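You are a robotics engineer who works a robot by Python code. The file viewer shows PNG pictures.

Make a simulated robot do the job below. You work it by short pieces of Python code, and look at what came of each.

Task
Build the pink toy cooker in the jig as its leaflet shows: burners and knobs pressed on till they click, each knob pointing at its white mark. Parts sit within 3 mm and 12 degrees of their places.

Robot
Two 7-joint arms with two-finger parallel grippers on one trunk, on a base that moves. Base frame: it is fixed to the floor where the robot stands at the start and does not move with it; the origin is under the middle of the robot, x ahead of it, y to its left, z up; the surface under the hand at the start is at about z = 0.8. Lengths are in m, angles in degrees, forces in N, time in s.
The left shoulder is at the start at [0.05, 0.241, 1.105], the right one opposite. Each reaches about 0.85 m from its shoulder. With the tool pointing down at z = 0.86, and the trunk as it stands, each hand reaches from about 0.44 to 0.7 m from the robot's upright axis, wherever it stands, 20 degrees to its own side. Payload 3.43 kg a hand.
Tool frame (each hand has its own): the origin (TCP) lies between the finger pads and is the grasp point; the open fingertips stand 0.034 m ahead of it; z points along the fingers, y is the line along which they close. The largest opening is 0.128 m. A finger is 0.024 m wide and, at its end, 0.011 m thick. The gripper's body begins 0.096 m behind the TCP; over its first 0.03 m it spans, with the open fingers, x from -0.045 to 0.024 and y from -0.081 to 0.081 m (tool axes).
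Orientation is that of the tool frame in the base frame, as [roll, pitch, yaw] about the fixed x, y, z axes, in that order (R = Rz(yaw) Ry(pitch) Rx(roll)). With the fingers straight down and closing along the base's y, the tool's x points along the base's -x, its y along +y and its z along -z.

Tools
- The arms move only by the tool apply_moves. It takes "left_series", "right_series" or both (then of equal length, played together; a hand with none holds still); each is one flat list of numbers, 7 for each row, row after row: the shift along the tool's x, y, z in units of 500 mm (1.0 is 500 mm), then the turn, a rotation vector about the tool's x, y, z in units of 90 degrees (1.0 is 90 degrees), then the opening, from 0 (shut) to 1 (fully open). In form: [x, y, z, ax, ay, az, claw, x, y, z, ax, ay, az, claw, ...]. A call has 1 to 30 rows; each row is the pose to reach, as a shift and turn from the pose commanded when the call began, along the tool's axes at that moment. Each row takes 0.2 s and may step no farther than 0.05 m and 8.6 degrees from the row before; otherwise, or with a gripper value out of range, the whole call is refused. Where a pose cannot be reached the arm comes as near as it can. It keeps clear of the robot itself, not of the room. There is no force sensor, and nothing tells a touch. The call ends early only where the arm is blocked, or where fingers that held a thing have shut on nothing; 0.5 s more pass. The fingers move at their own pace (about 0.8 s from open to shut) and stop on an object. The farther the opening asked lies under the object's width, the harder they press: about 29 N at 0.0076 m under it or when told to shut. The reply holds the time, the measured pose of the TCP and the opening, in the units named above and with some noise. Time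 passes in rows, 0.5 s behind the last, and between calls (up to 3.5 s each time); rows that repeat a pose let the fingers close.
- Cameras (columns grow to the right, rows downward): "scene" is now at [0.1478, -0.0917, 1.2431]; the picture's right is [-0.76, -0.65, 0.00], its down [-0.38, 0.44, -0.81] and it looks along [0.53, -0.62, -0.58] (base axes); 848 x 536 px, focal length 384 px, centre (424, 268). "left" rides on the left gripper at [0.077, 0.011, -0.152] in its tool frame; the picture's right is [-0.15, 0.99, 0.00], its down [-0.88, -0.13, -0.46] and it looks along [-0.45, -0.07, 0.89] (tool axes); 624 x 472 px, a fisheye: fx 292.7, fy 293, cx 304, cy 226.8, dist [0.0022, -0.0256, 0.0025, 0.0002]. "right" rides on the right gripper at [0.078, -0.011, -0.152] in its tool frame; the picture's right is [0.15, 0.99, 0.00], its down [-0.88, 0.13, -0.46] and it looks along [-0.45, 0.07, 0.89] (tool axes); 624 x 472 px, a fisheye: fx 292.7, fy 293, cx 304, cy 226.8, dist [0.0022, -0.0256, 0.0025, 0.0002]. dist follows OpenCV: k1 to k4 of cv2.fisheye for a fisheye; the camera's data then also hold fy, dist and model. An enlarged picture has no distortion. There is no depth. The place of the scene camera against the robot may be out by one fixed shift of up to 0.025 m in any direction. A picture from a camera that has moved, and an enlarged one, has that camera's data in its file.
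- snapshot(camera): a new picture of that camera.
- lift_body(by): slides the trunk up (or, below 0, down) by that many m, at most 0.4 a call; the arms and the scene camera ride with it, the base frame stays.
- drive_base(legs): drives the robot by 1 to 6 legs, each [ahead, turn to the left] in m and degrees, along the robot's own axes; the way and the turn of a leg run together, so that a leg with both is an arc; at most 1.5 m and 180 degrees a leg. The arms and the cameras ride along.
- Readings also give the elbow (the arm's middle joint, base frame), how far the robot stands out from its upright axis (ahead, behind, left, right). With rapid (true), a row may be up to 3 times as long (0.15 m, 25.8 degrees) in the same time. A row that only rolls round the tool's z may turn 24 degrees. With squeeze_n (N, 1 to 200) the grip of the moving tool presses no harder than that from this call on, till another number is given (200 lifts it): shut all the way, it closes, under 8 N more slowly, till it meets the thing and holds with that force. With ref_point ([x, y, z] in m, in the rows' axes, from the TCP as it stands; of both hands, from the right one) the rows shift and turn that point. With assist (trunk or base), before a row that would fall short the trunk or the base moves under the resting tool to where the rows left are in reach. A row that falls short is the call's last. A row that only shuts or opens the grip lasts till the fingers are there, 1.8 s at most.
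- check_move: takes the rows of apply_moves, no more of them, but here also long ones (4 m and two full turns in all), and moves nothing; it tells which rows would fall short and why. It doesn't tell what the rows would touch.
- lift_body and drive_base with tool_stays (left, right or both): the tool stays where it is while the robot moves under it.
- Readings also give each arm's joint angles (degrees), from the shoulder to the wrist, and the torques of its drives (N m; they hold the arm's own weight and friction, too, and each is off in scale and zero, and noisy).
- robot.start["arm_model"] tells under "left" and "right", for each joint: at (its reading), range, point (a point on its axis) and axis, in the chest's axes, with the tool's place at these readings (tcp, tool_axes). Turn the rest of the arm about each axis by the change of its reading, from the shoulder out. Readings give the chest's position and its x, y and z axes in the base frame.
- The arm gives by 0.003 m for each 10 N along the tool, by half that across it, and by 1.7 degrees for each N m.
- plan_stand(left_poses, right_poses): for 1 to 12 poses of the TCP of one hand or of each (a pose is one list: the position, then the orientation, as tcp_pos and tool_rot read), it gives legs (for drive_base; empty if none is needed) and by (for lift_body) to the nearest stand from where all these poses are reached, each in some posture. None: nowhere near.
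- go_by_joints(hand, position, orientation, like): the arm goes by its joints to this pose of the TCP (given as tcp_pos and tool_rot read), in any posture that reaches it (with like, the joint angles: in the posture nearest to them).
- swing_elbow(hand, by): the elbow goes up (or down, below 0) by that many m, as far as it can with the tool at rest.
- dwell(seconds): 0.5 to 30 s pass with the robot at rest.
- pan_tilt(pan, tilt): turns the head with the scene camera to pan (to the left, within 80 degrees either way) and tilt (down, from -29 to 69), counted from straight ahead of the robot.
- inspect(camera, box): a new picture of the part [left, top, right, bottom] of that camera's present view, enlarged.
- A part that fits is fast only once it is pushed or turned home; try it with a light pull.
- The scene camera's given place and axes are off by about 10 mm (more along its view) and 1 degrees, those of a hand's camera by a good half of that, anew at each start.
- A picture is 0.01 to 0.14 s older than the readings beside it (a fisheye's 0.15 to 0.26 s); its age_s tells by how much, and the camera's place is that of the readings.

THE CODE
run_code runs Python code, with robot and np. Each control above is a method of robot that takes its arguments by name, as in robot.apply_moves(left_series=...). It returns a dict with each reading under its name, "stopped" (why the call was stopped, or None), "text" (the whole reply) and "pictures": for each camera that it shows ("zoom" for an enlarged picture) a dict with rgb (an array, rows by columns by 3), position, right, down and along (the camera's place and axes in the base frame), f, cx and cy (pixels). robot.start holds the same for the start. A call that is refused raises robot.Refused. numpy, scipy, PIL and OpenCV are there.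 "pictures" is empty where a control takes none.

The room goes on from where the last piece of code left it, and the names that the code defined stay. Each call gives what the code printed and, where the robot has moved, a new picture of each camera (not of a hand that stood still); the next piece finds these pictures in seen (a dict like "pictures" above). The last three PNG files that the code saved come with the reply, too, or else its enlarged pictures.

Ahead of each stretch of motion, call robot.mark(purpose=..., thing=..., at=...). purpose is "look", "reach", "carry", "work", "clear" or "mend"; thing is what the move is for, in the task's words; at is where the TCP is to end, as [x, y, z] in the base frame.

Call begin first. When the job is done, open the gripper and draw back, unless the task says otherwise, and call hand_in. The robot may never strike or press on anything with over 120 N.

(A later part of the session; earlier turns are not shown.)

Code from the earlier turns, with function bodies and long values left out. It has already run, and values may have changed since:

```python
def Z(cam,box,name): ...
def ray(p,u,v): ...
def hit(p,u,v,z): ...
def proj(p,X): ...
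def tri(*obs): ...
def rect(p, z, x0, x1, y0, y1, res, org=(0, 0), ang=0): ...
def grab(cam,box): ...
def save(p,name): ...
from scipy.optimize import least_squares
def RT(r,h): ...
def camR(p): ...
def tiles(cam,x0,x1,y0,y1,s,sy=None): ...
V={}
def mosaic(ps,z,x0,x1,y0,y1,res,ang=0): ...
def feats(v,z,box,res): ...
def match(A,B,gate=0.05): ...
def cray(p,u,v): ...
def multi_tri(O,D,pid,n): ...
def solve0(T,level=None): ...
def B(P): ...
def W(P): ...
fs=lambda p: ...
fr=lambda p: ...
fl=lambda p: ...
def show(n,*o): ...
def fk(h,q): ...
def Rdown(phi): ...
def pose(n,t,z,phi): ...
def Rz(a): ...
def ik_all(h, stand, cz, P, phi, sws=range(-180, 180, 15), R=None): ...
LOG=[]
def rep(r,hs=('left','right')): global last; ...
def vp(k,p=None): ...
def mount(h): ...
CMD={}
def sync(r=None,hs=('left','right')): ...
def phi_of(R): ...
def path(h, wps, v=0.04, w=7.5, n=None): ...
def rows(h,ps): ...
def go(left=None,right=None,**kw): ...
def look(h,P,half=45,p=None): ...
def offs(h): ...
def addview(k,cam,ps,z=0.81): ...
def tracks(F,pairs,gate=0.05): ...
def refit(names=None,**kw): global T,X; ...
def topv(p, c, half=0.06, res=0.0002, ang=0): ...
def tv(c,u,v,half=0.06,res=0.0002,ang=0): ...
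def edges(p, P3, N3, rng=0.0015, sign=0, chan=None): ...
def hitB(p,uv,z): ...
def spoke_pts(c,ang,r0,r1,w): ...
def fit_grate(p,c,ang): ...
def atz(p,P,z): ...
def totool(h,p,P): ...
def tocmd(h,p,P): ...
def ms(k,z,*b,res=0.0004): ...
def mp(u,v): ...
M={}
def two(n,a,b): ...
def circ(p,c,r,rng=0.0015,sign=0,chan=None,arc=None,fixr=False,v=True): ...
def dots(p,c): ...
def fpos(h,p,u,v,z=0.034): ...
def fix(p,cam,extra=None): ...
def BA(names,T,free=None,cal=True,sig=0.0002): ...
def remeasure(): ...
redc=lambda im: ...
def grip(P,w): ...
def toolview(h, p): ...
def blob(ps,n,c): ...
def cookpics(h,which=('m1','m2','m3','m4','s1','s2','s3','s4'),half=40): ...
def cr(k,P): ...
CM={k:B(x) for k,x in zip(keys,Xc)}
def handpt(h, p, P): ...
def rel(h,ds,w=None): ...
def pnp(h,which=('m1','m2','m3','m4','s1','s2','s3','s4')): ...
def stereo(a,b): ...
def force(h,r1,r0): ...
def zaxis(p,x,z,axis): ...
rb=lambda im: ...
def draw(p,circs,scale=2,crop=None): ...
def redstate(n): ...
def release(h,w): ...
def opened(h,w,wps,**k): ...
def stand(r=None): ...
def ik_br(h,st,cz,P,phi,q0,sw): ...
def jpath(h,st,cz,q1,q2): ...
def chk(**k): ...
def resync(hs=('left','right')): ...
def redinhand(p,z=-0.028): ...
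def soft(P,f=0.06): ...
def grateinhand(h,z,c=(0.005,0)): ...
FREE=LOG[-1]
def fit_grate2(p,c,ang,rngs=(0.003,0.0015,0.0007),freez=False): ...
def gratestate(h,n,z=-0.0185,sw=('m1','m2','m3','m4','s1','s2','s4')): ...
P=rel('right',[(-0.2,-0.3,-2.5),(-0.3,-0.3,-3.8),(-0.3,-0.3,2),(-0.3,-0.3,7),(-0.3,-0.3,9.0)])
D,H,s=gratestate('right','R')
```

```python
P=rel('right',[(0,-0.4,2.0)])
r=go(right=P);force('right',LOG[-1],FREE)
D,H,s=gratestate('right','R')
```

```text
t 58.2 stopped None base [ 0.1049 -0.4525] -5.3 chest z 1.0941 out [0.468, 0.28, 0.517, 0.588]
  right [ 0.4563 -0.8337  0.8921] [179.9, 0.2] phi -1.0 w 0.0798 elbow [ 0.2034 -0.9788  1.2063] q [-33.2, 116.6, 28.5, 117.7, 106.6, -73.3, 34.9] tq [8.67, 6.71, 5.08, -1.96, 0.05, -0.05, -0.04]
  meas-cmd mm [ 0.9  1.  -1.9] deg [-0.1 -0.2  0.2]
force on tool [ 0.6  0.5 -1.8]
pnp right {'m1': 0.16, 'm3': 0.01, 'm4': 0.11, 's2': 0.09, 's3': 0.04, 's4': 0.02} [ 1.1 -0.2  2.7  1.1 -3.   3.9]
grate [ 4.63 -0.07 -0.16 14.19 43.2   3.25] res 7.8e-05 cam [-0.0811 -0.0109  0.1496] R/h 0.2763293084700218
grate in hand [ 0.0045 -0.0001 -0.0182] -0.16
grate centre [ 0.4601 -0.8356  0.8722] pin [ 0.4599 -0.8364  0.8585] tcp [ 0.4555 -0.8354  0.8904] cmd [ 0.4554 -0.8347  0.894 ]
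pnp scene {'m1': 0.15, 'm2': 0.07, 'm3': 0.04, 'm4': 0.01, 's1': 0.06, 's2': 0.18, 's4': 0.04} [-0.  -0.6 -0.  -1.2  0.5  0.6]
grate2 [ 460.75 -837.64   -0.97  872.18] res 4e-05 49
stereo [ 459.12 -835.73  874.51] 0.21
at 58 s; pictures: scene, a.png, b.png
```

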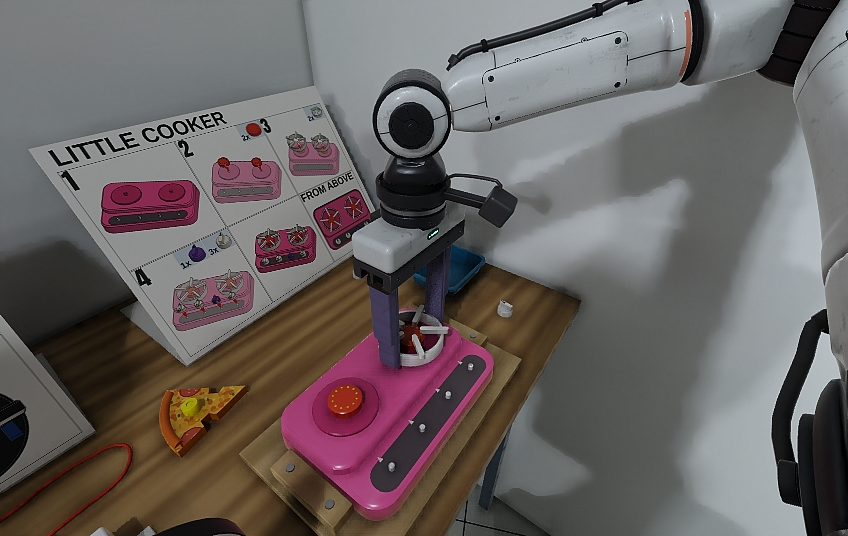

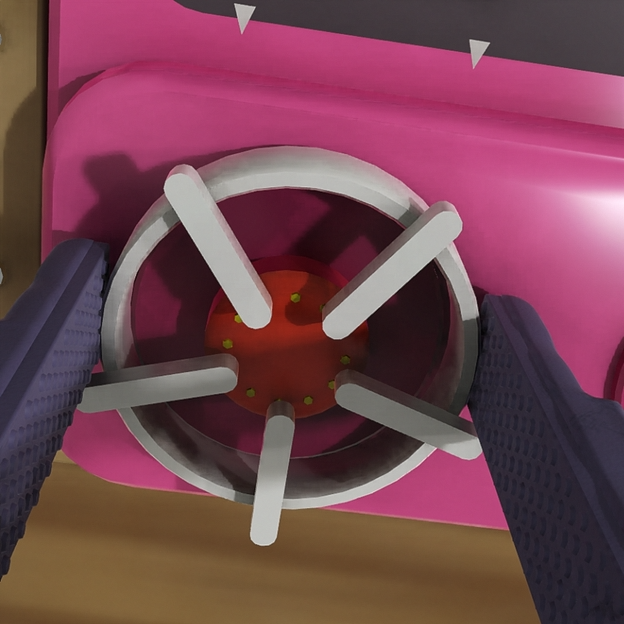

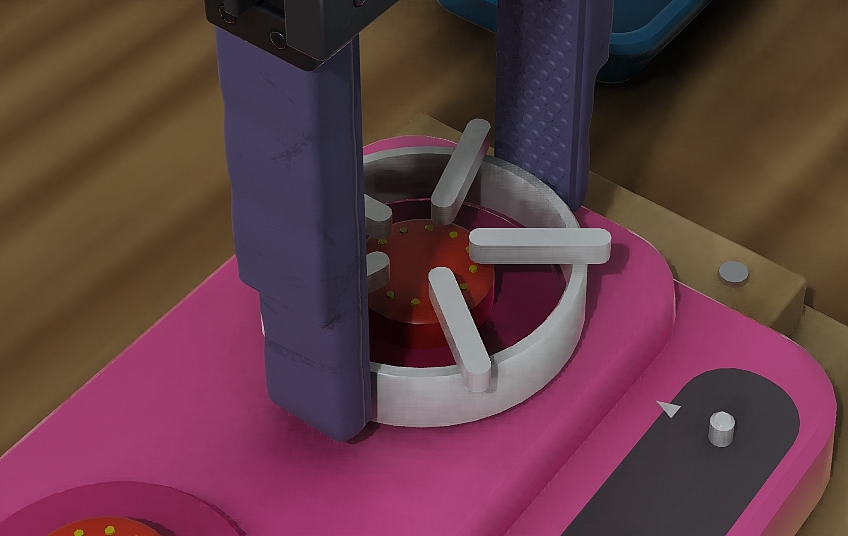

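```python
P=rel('right',[(0,-0.6,2.5),(0,-0.6,-2),(0,-0.6,-8),(-0.4,-0.6,-14),(-0.6,-0.6,-18)]);chk(right=P)
robot.mark(purpose='work',thing='burner grate',at=list(P[1][1]))
r=go(right=P);force('right',LOG[-1],FREE);D,H,s=gratestate('right','R');Hs,Ss=H,s
P=rel('right',[(0.3,0,8),(0.6,0,14),(0.6,0,16.4)])
r=go(right=P);force('right',LOG[-1],FREE);D,H,s=gratestate('right','R')
```

```text
every row is in reach
t 59.5 stopped None base [ 0.1049 -0.4525] -5.3 chest z 1.0944 out [0.466, 0.28, 0.518, 0.586]
  right [ 0.456  -0.8346  0.8864] [-179.7, 0.9] phi -1.0 w 0.0802 elbow [ 0.2058 -0.9814  1.2073] q [-34.0, 116.7, 28.0, 117.9, 105.2, -71.8, 35.3] tq [0.34, 5.01, -0.38, -0.25, 0.07, 0.96, 0.0]
  meas-cmd mm [ 1.3  0.7 10.4] deg [ 0.3 -0.9  0.2]
force on tool [-4.  -2.3 24.8]
pnp right {'m1': 0.28, 'm3': 0.03, 'm4': 0.07, 's2': 0.09, 's3': 0.01, 's4': 0.01} [ 1.1  0.3 -1.4  2.  -2.9  2.4]
grate [ 4.7  -0.09 -0.15 14.22 43.3   3.25] res 6.1e-05 cam [-0.0811 -0.0109  0.1496] R/h 0.2768985324079631
grate in hand [ 0.0044 -0.0001 -0.0179] -0.15
grate centre [ 0.4602 -0.8357  0.8698] pin [ 0.4599 -0.8364  0.8585] tcp [ 0.4556 -0.8353  0.8876] cmd [ 0.4548 -0.8353  0.876 ]
pnp scene {'m1': 0.18, 'm2': 0.05, 'm3': 0.03, 'm4': 0.04, 's1': 0.05, 's2': 0.2, 's4': 0.04} [-0.2 -0.6 -0.1 -1.1  0.7  0.6]
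grate2 [ 460.55 -836.87   -1.04  869.79] res 5.3e-05 50
stereo [ 459.61 -835.78  871.13] 0.13
t 60.5 stopped None base [ 0.105  -0.4525] -5.3 chest z 1.0942 out [0.468, 0.28, 0.517, 0.587]
  right [ 0.4554 -0.8351  0.8906] [179.9, 0.1] phi -1.1 w 0.0799 elbow [ 0.2036 -0.98    1.2085] q [-33.3, 116.7, 28.1, 117.7, 106.4, -72.8, 34.8] tq [8.51, 7.17, 4.99, -2.03, 0.02, -0.04, -0.01]
  meas-cmd mm [ 0.1  0.2 -1.8] deg [-0.1 -0.1  0.3]
force on tool [ 0.5  0.6 -1.5]
pnp right {'m1': 0.21, 'm3': 0.02, 'm4': 0.11, 's2': 0.08, 's3': 0.04, 's4': 0.03} [-1.  -0.4  2.8  1.3 -3.   1.6]
grate [ 5.46  0.04 -0.19 14.38 43.76  3.35] res 7.7e-05 cam [-0.0811 -0.0109  0.1496] R/h 0.2802096665008014
grate in hand [ 0.0041 -0.0001 -0.0159] -0.19
grate centre [ 0.4599 -0.8365  0.8715] pin [ 0.4599 -0.8364  0.8585] tcp [ 0.4557 -0.8363  0.8873] cmd [ 0.4554 -0.8352  0.8924]
pnp scene {'m1': 0.16, 'm2': 0.06, 'm3': 0.06, 'm4': 0.01, 's1': 0.06, 's2': 0.18, 's4': 0.04} [ 0.  -0.5 -0.1 -1.2  0.4  0.6]
grate2 [ 461.04 -838.91   -1.    871.46] res 6.1e-05 50
stereo [ 458.94 -836.64  874.15] 0.43
at 60 s; pictures: scene, a.png, b.png
```

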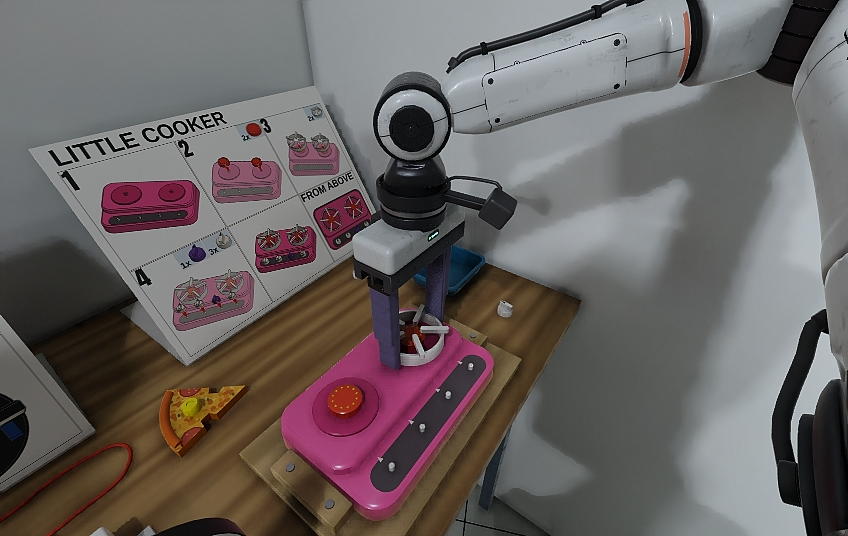

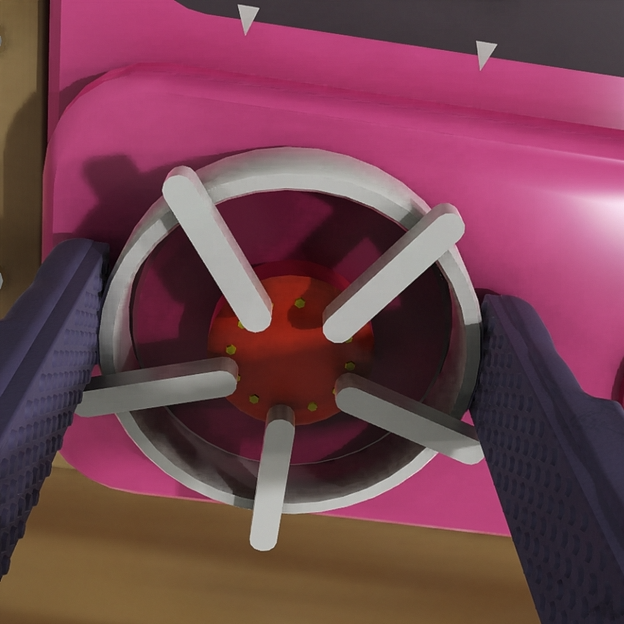

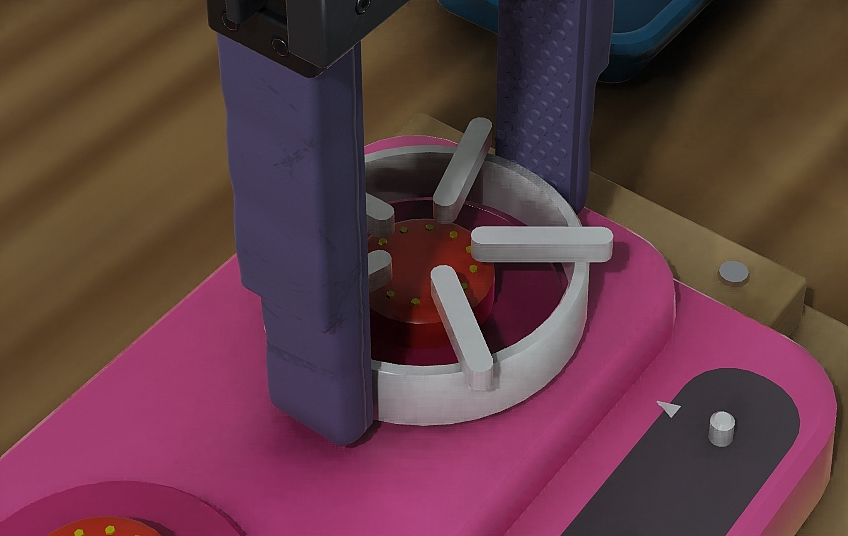

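```python
gch=lambda im:(im[...,1]/(im.sum(2)+10))[...,None]*255
x=fit_grate2(Ss,(0.46,-0.836,0.8707),-1.0);axg=x[:2]
for r_ in(0.040,0.0405,0.041):
    y=circ(Ss,np.r_[axg,0.8485],r_,rng=0.002,sign=-1,chan=gch,arc=(-1,0),fixr=False);print(zaxis(Ss,y,0.8485,axg))
ax=CM['pinL'][:2]
sl=fix(look('scene',M['discL'],70),'scene',pnp('scene',('m1','m2','m3','m4','s1','s2','s4')))
save(draw(sl,[((*ax,0.8485),0.0356),((*ax,0.8525),0.0342),((*ax,0.8525),0.0179)],2,(180,50,670,500)),'a')
save(draw(Ss,[((*axg,0.8485),0.0405)],3,(230,120,640,470)),'b')
save(grab('scene',[270,100,350,200]),'c')
```

```text
grate2 [ 460.01 -836.14   -1.03  870.7 ] res 6e-05 50
circle [ 460.77 -836.14   41.48] res 8.3e-05 r/h 0.11269
[ 460.49 -835.77  849.  ]
circle [ 460.76 -836.13   41.47] res 7.8e-05 r/h 0.11267
[ 460.49 -835.78  848.98]
circle [ 460.76 -836.12   41.46] res 8.1e-05 r/h 0.11265
[ 460.49 -835.77  848.97]
pnp scene {'m1': 0.17, 'm2': 0.06, 'm3': 0.06, 'm4': 0.01, 's1': 0.06, 's2': 0.18, 's4': 0.04} [ 0.  -0.6 -0.1 -1.2  0.4  0.6]
at 60 s; pictures: a.png, b.png, c.png
```

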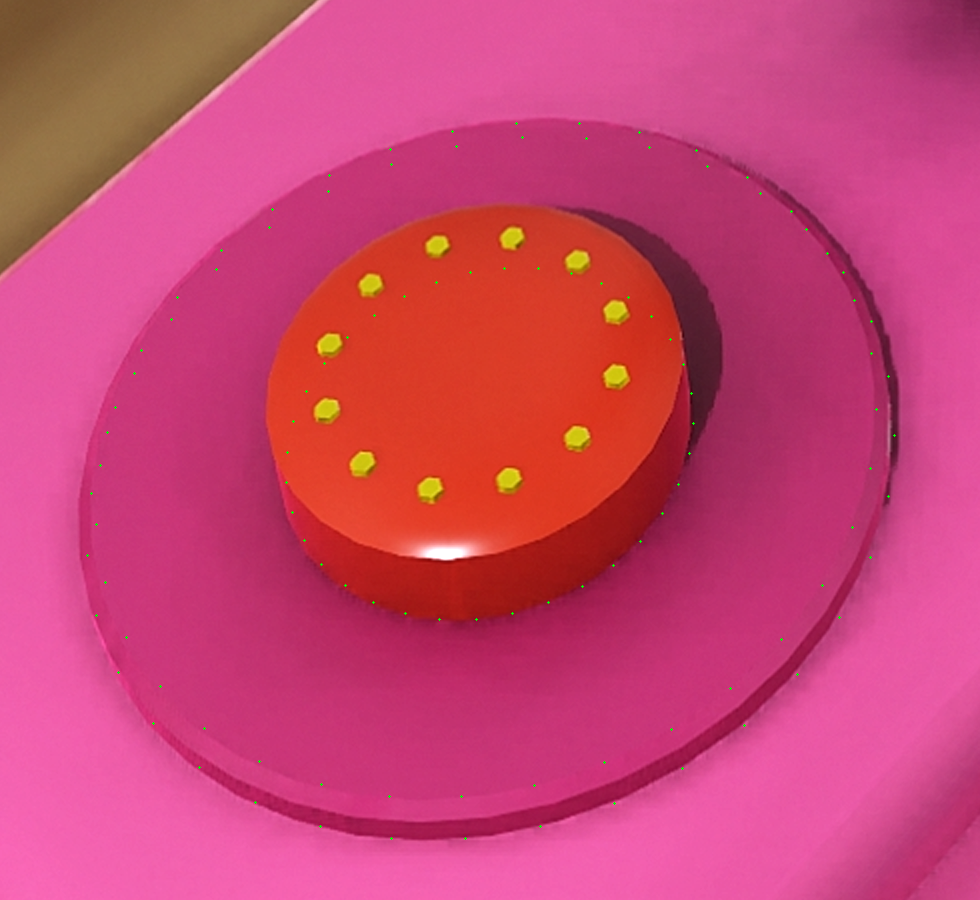

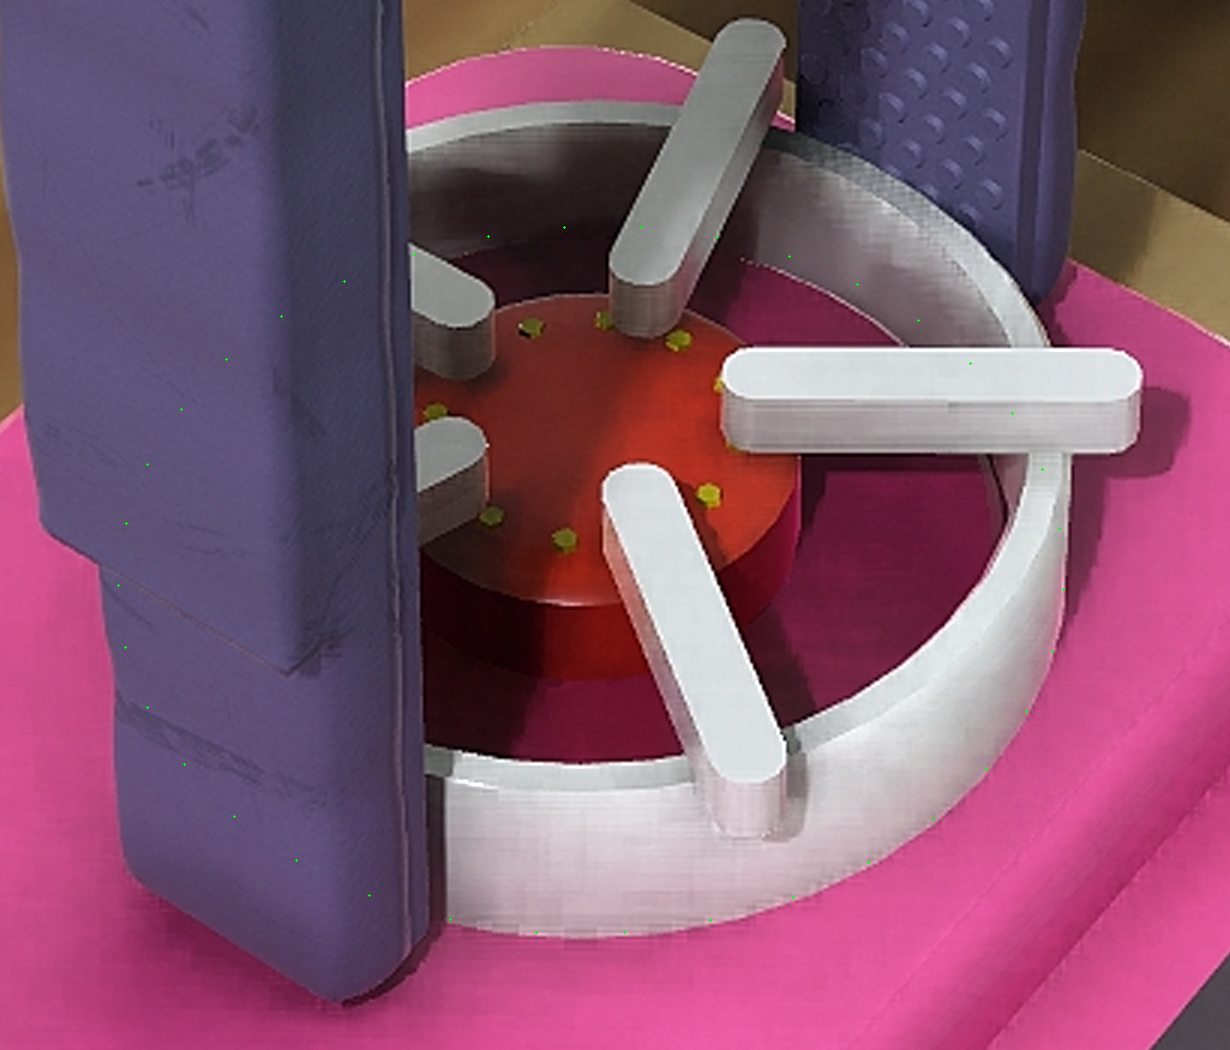

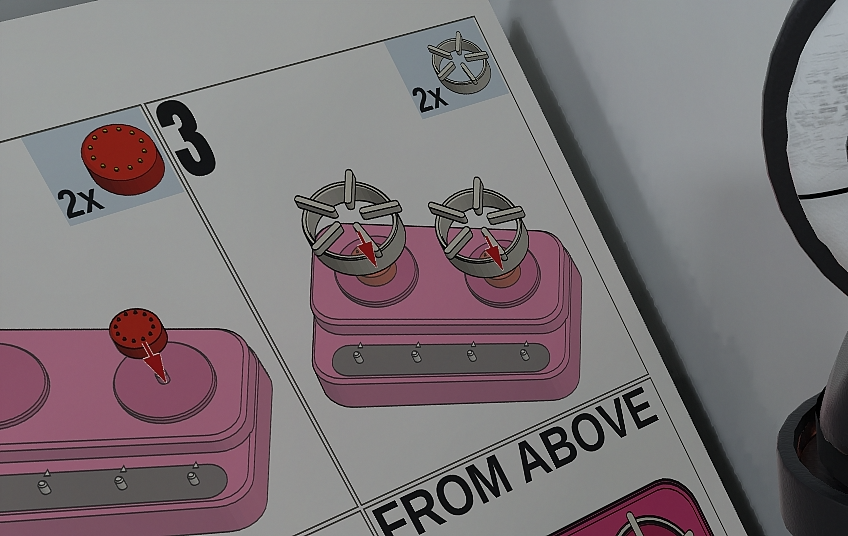

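```python
P0=rel('right',[(0,0.1,-4.3)]);keep=list(CMD['right']);CMD['right']=list(P0[-1]);p0=B(P0[-1][1])
P=P0+opened('right',0.097,[(p0[0],p0[1],0.925,-0.8,0.097),(p0[0]+0.005,p0[1],0.99,-0.8,0.07)],v=0.035);CMD['right']=keep;chk(right=P)
robot.mark(purpose='clear',thing='burner grate',at=list(P[-1][1]))
r=go(right=P)
s=fix(look('scene',M['discR']+[0,0,0.01],85),'scene',pnp('scene'));save(s,'b');x=fit_grate2(s,(0.46,-0.836,0.8707),-1.0)
st2=(0.105,-0.4525,-35)
for nm_,P_,phi in[('burnL',(0.458,-0.722,0.885),0),('pin3',(0.383,-0.803,0.873),0),('pin1',(0.385,-0.702,0.873),0),('purple',(0.634,-0.196,0.845),73),('purple up',(0.6,-0.25,1.06),60),('mid',(0.58,-0.55,1.0),30),('white',(0.664,-0.113,0.845),215),('white',(0.664,-0.113,0.845),35)]:
    for sw in(90,115):
        q=ik_br('left',st2,1.095,P_,phi,[100,20,-90,80,-80,90,-90 if phi<150 else 60],sw);print(nm_,phi,sw,None if q is None else q.round(0))
```

```text
every row is in reach
t 62.4 stopped None base [ 0.105  -0.4525] -5.3 chest z 1.0945 out [0.468, 0.28, 0.517, 0.58]
  right [ 0.4597 -0.8356  0.9897] [-179.9, 0.2] phi -1.1 w 0.0696 elbow [ 0.1906 -0.9735  1.2339] q [-24.4, 119.1, 34.6, 111.8, 116.8, -86.4, 31.5] tq [7.87, 7.56, 4.93, -2.63, 0.11, -0.06, 0.01]
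  meas-cmd mm [-0.6 -0.5 -0.3] deg [ 0.1 -0.2  0.3]
pnp scene {'m1': 0.17, 'm2': 0.06, 'm3': 0.05, 'm4': 0.01, 's1': 0.05, 's2': 0.2, 's4': 0.03} [-0.1 -0.6 -0.1 -1.2  0.5  0.6]
grate2 [ 459.6  -836.59   -1.1   870.7 ] res 5e-05 73
burnL 0 90 [ 92.   9. -88.  86. -88.  92. -68.]
burnL 0 115 [ 109.    6. -109.   86.  -69.   75.  -71.]
pin3 0 90 [ 91. -11. -89.  68. -89.  91. -66.]
pin3 0 115 [ 105.  -13. -107.   68.  -68.   77.  -69.]
pin1 0 90 [ 91.   7. -89.  98. -89.  91. -54.]
pin1 0 115 [ 110.    4. -107.   98.  -72.   72.  -57.]
purple 73 90 None
purple 73 115 None
purple up 60 90 None
purple up 60 115 None
mid 30 90 [107.  42. -87. 100. -75. 102. -55.]
mid 30 115 [ 131.   38. -119.  100.  -59.   84.  -63.]
white 215 90 None
white 215 115 None
white 35 90 None
white 35 115 None
at 62 s; pictures: scene, right, b.png
```

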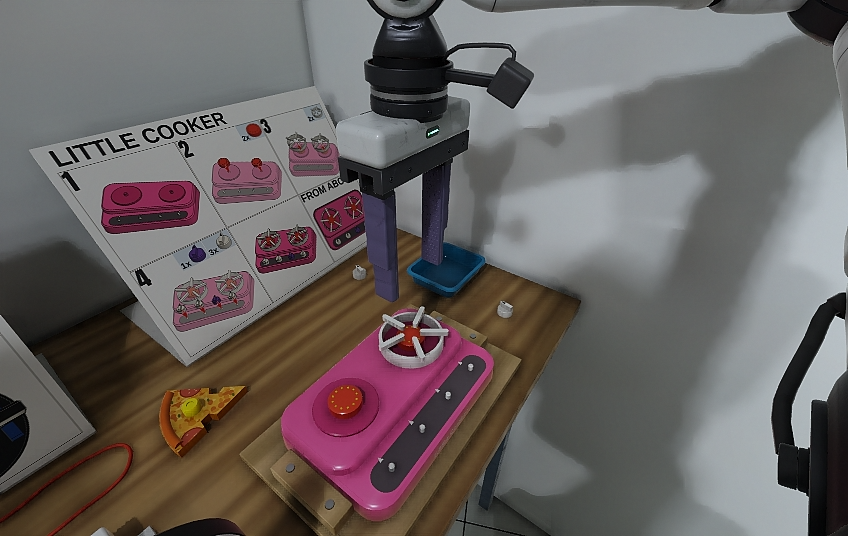

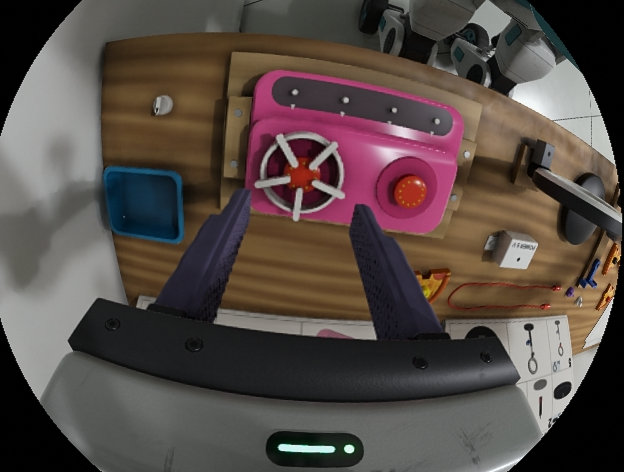

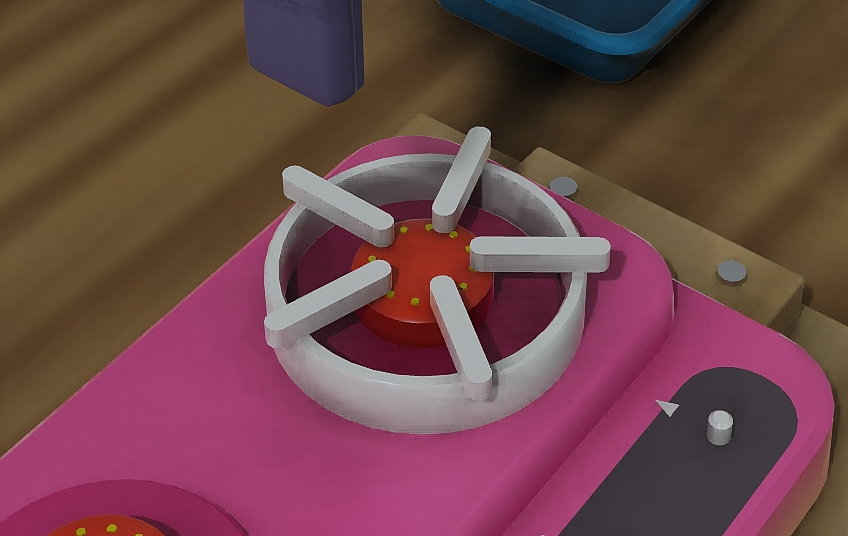

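```python
T0=np.r_[CM['pinL'][:2],0.905]+[-0.0045,0,0]
robot.mark(purpose='carry',thing='burner grate',at=list(W(T0)))
rep(robot.drive_base(legs=[[0.0,-14]]));resync()
Gh,ga,p=grateinhand('left',-0.021)
T0=np.r_[CM['pinL'][:2],0.8703+0.013-Gh[2]]+[-Gh[0],0,0]
P=soft(path('left',[(0.585,-0.55,1.04,-9),(0.50,-0.70,0.965,-3),(T0[0],T0[1],T0[2]+0.018,-1.2),(*T0,-1.2)],v=0.035));chk(left=P+[(P[-1][0],P[-1][1]-[0,0,0.02],0.5)])
r=go(left=P);FREE=LOG[-1]
D,H,s=gratestate('left','L',-0.021)
```

```text
t 63.8 stopped None base [ 0.1062 -0.4552] -19.3 chest z 1.0945 out [0.468, 0.28, 0.518, 0.579]
  left [ 0.583  -0.3673  1.0905] [179.9, 0.3] phi -14.4 w 0.0799 elbow [ 0.493  -0.1091  1.2065] q [119.2, 46.7, -86.1, 96.3, -66.3, 111.9, -120.3] tq [11.96, 0.65, 6.24, -0.64, 0.07, 0.08, -0.14]
  right [ 0.358  -0.9083  0.9889] [-179.8, 0.2] phi -15.1 w 0.0696 elbow [ 0.064  -0.9752  1.2359] q [-24.5, 119.2, 34.6, 111.7, 116.8, -86.2, 31.4] tq [7.49, 7.46, 5.02, -3.2, 0.05, -0.08, 0.02]
grate [ 3.6  -0.11 -0.16 14.17 43.33  3.14] res 3.3e-05 cam [-0.0854  0.0081  0.1577] R/h 0.2600359231180936
grate in hand [ 0.0034 -0.0001 -0.0206] -0.16
every row is in reach
t 67.6 stopped None base [ 0.1062 -0.4552] -19.3 chest z 1.0941 out [0.468, 0.28, 0.302, 0.58]
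  left [ 0.4587 -0.7221  0.9035] [179.9, 0.3] phi -1.5 w 0.0799 elbow [ 0.4755 -0.4215  1.17  ] q [105.4, -13.2, -101.0, 67.2, -70.8, 82.9, -84.4] tq [13.26, 5.03, 6.28, -0.82, 0.03, 0.21, -0.08]
  meas-cmd mm [-0.2 -0.  -0.4] deg [-0.1 -0.3  0.3]
pnp left {'m2': 0.07, 'm3': 0.01, 'm4': 0.01, 's1': 0.02, 's2': 0.02, 's3': 0.01, 's4': 0.03} [-1.2 -0.6  0.3 -1.2 -0.9  1.7]
grate [ 3.66 -0.12 -0.2  14.17 43.48  3.13] res 2.1e-05 cam [-0.0854  0.0081  0.1577] R/h 0.2608092707800838
grate in hand [ 0.0032 -0.0001 -0.0201] -0.2
grate centre [ 0.4608 -0.723   0.8829] pin [ 0.4624 -0.7221  0.8584] tcp [ 0.4575 -0.7228  0.9029] cmd [ 0.459  -0.7221  0.9039]
pnp scene {'m1': 0.06, 'm2': 0.09, 'm3': 0.04, 'm4': 0.02, 's4': 0.02} [ 0.3 -0.4  0.1 -0.7  0.6  1.5]
grate2 [ 461.54 -723.21   -1.94  882.86] res 5.7e-05 49
stereo [ 460.41 -722.82  884.14] 0.21
at 68 s; pictures: scene, right, left, a.png, b.png
```

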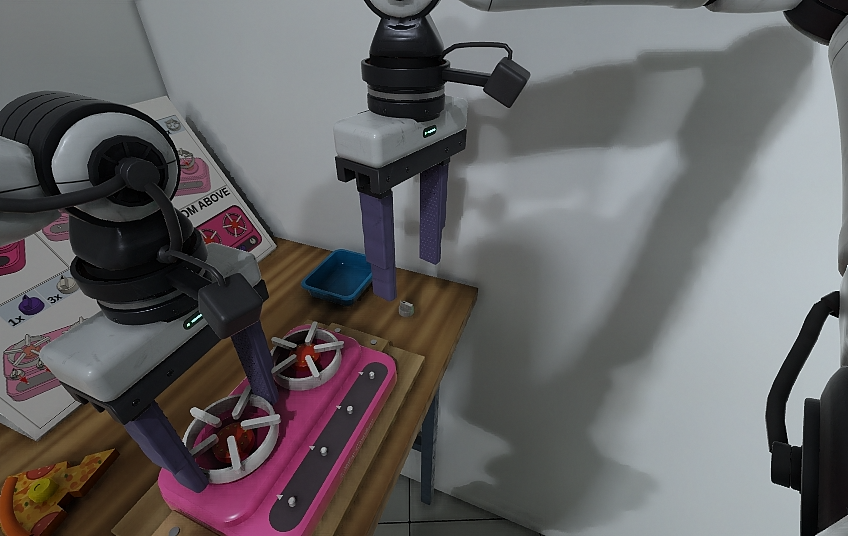

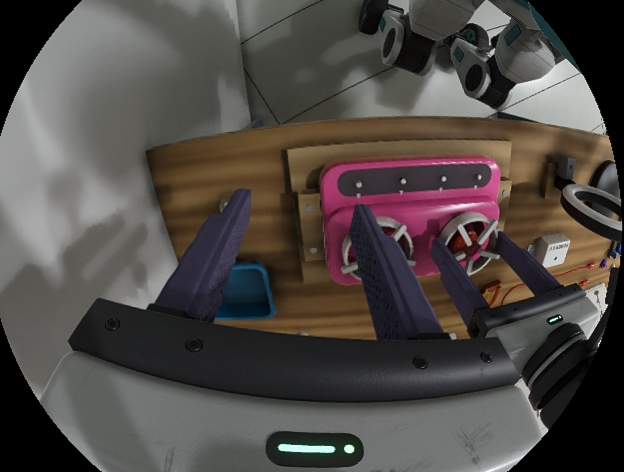

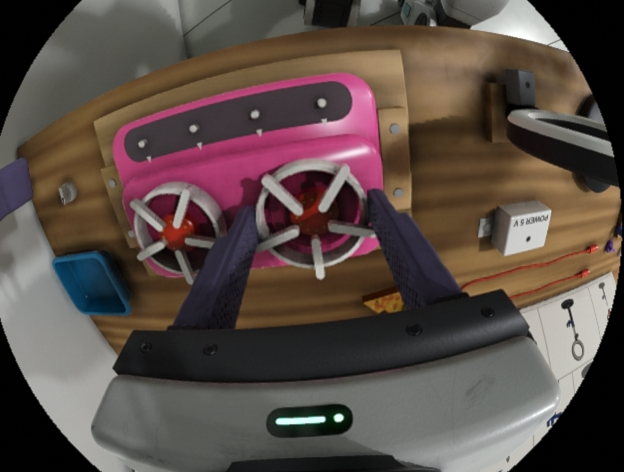

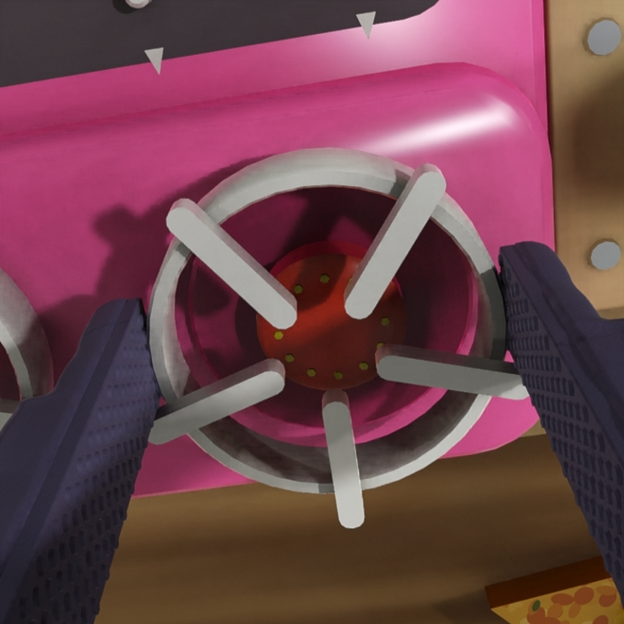

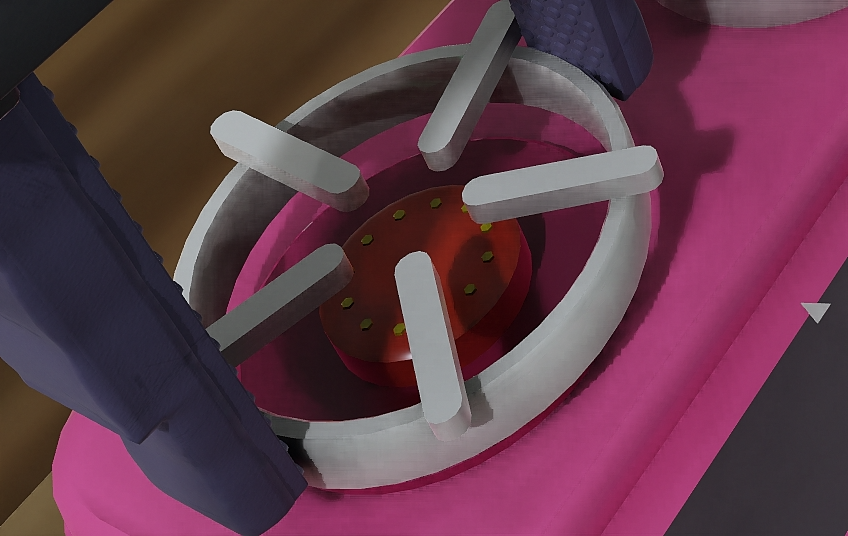

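```python
P=rel('left',[(1.7,0.8,-2),(1.7,0.8,-7),(1.7,0.8,-13),(1.7,0.8,-18.5)]);chk(left=P)
robot.mark(purpose='carry',thing='burner grate',at=list(P[2][1]))
r=go(left=P);force('left',LOG[-1],FREE)
D,H,s=gratestate('left','L',-0.0205)
def mtri(n,obs):
    qs=[vp(k) for k,_ in obs];Dd=np.array([W(P)-q['position'] for q,(_,P) in zip(qs,obs)]);Dd/=np.linalg.norm(Dd,axis=1)[:,None]
    Xx,e=multi_tri(np.array([q['position'] for q in qs]),Dd,np.zeros(len(obs),int),1);print(n,B(Xx[0]),np.linalg.norm(e,axis=1));return B(Xx[0])
cK=(0.64,-0.155,0.8185)
save(np.hstack([topv([vp(k,p) for p in V[k]['ps']],cK,0.06,0.0002) for k in('l4','l5','r0')]),'c')
```

```text
every row is in reach
t 68.6 stopped None base [ 0.1062 -0.4552] -19.3 chest z 1.095 out [0.47, 0.28, 0.302, 0.579]
  left [ 0.4598 -0.7226  0.8912] [179.9, 0.4] phi -1.6 w 0.0799 elbow [ 0.4768 -0.4288  1.1642] q [104.0, -13.4, -101.9, 67.0, -71.7, 81.9, -84.6] tq [6.84, 3.23, 1.27, 1.22, -0.23, -0.33, -0.01]
  meas-cmd mm [-0.8 -1.3  5.8] deg [-0.1 -0.4  0.4]
force on tool [-0.2  1.1 18.3]
pnp left {'m2': 0.03, 'm3': 0.01, 'm4': 0.05, 's1': 0.01, 's2': 0.03, 's4': 0.04} [-0.4 -0.4  0.7  0.5 -1.   2.2]
grate [ 3.44 -0.07 -0.17 14.09 43.16  3.16] res 2.9e-05 cam [-0.0854  0.0081  0.1577] R/h 0.25994679159576733
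grate in hand [ 0.0035 -0.0001 -0.0207] -0.17
grate centre [ 0.4634 -0.723   0.8702] pin [ 0.4624 -0.7221  0.8584] tcp [ 0.4597 -0.7228  0.8908] cmd [ 0.4607 -0.7213  0.8854]
pnp scene {'m1': 0.07, 'm2': 0.1, 'm3': 0.05, 'm4': 0.02, 's4': 0.02} [ 0.3 -0.4  0.2 -1.   0.6  1.5]
grate2 [ 463.81 -723.33   -1.82  870.18] res 2.5e-05 55
stereo [ 462.86 -722.92  871.4 ] 0.09
at 69 s; pictures: scene, left, a.png, b.png, c.png
```

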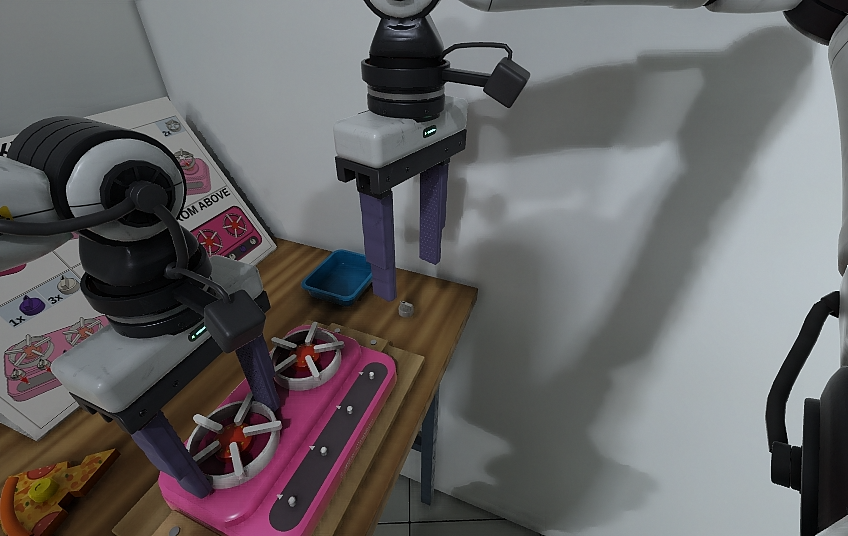

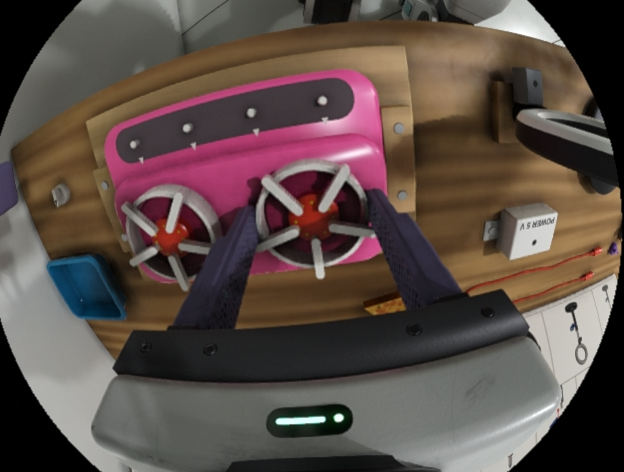

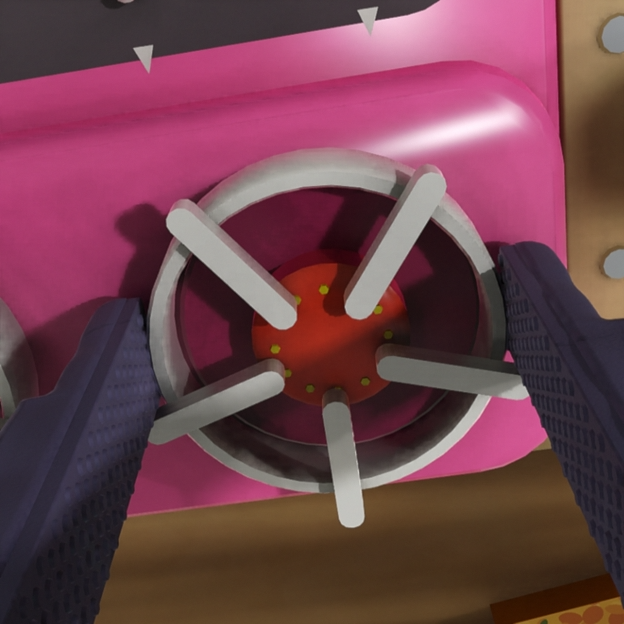

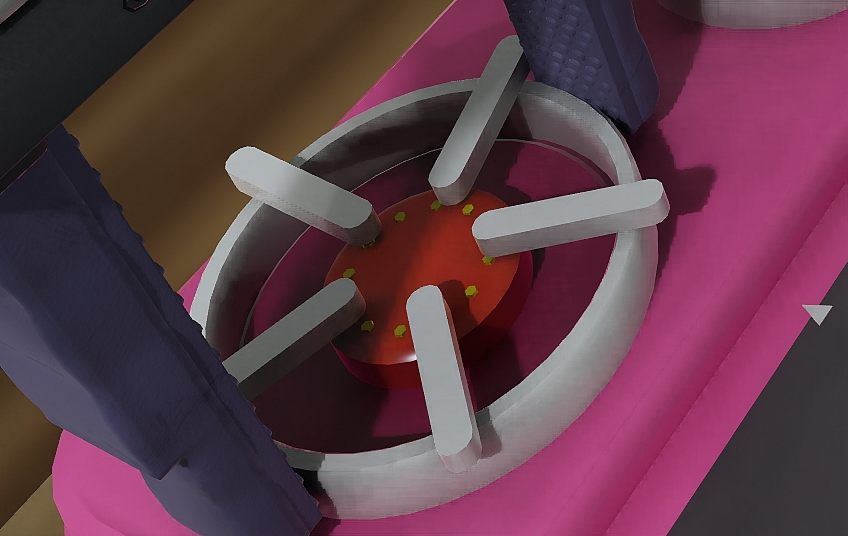

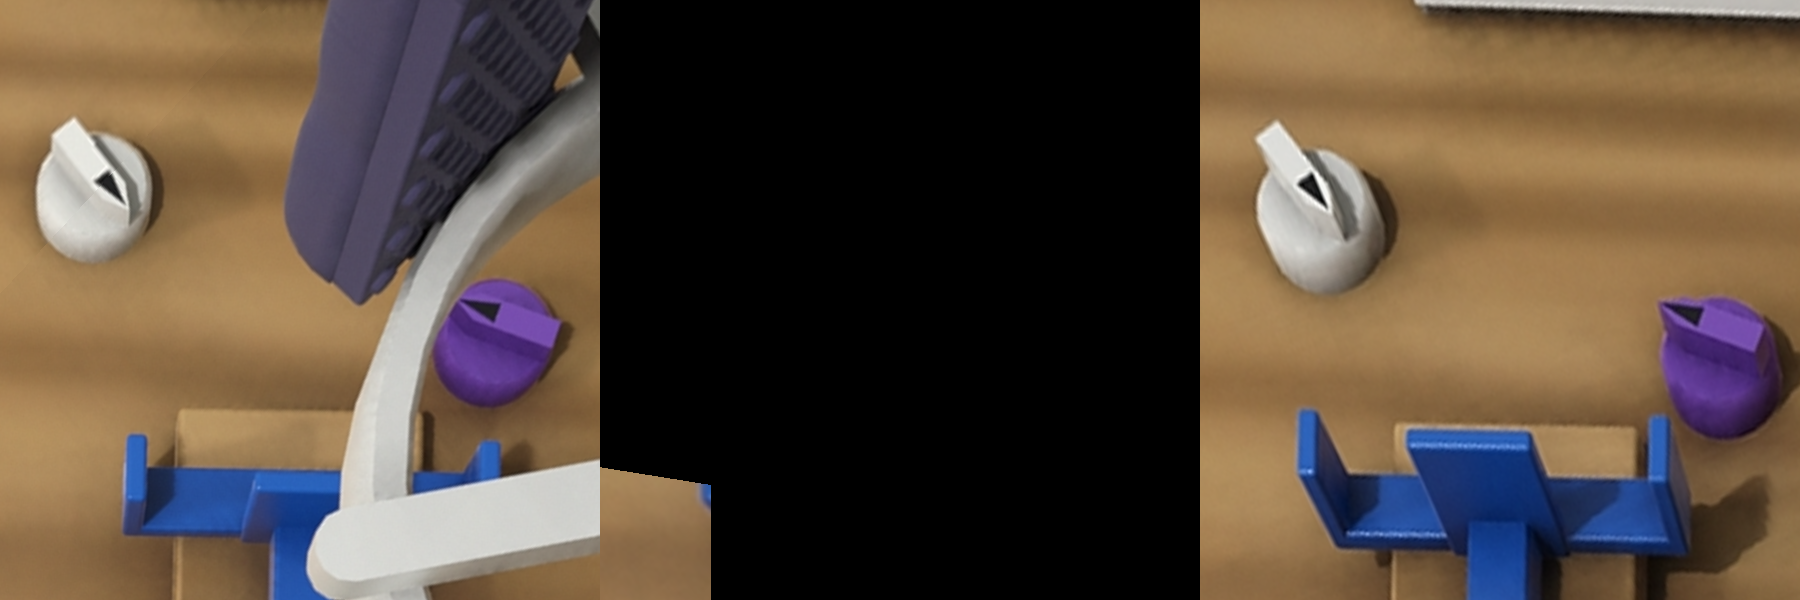

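```python
KW=np.array([0.6668,-0.114,0.8185]);KP=np.array([0.6367,-0.1962,0.8185])
P0=rel('left',[(-0.4,0.3,5.6)]);keep=list(CMD['left']);CMD['left']=list(P0[-1]);p0=B(P0[-1][1])
P=P0+soft(opened('left',0.092,[(p0[0],p0[1],0.925,-1.2,0.092),(0.52,-0.67,0.965,3,0.08),(0.61,-0.45,0.965,18,0.05),(0.655,-0.2,0.94,34,0.025),(KW[0],KW[1],0.89,39.6,0.02),(KW[0],KW[1],0.868,39.6,0.02)],v=0.04));CMD['left']=keep
print(len(P));chk(left=P+[(P[-1][0],P[-1][1]-[0,0,0.026],0.1)])
robot.mark(purpose='reach',thing='white knob',at=list(W([KW[0],KW[1],0.845])))
r=go(left=P)
k1=grab('left',[265,150,360,245]);save(k1,'a');save(topv(toolview('left',k1),(0,0,-0.0495),0.02,0.00005),'b')
```

```text
24
every row is in reach
t 74.1 stopped None base [ 0.1062 -0.4552] -19.3 chest z 1.0966 out [0.486, 0.28, 0.598, 0.58]
  left [ 0.6689 -0.1156  0.8678] [-179.7, 0.5] phi 39.6 w 0.0217 elbow [0.3987 0.0205 1.1098] q [108.3, 80.3, -109.5, 92.0, -87.3, 88.1, -110.0] tq [8.37, -1.61, 6.94, 1.32, -0.08, 0.04, -0.06]
  meas-cmd mm [ 2.1 -1.6 -0.2] deg [ 0.3 -0.5  0. ]
at 74 s; pictures: scene, left, a.png, b.png
```

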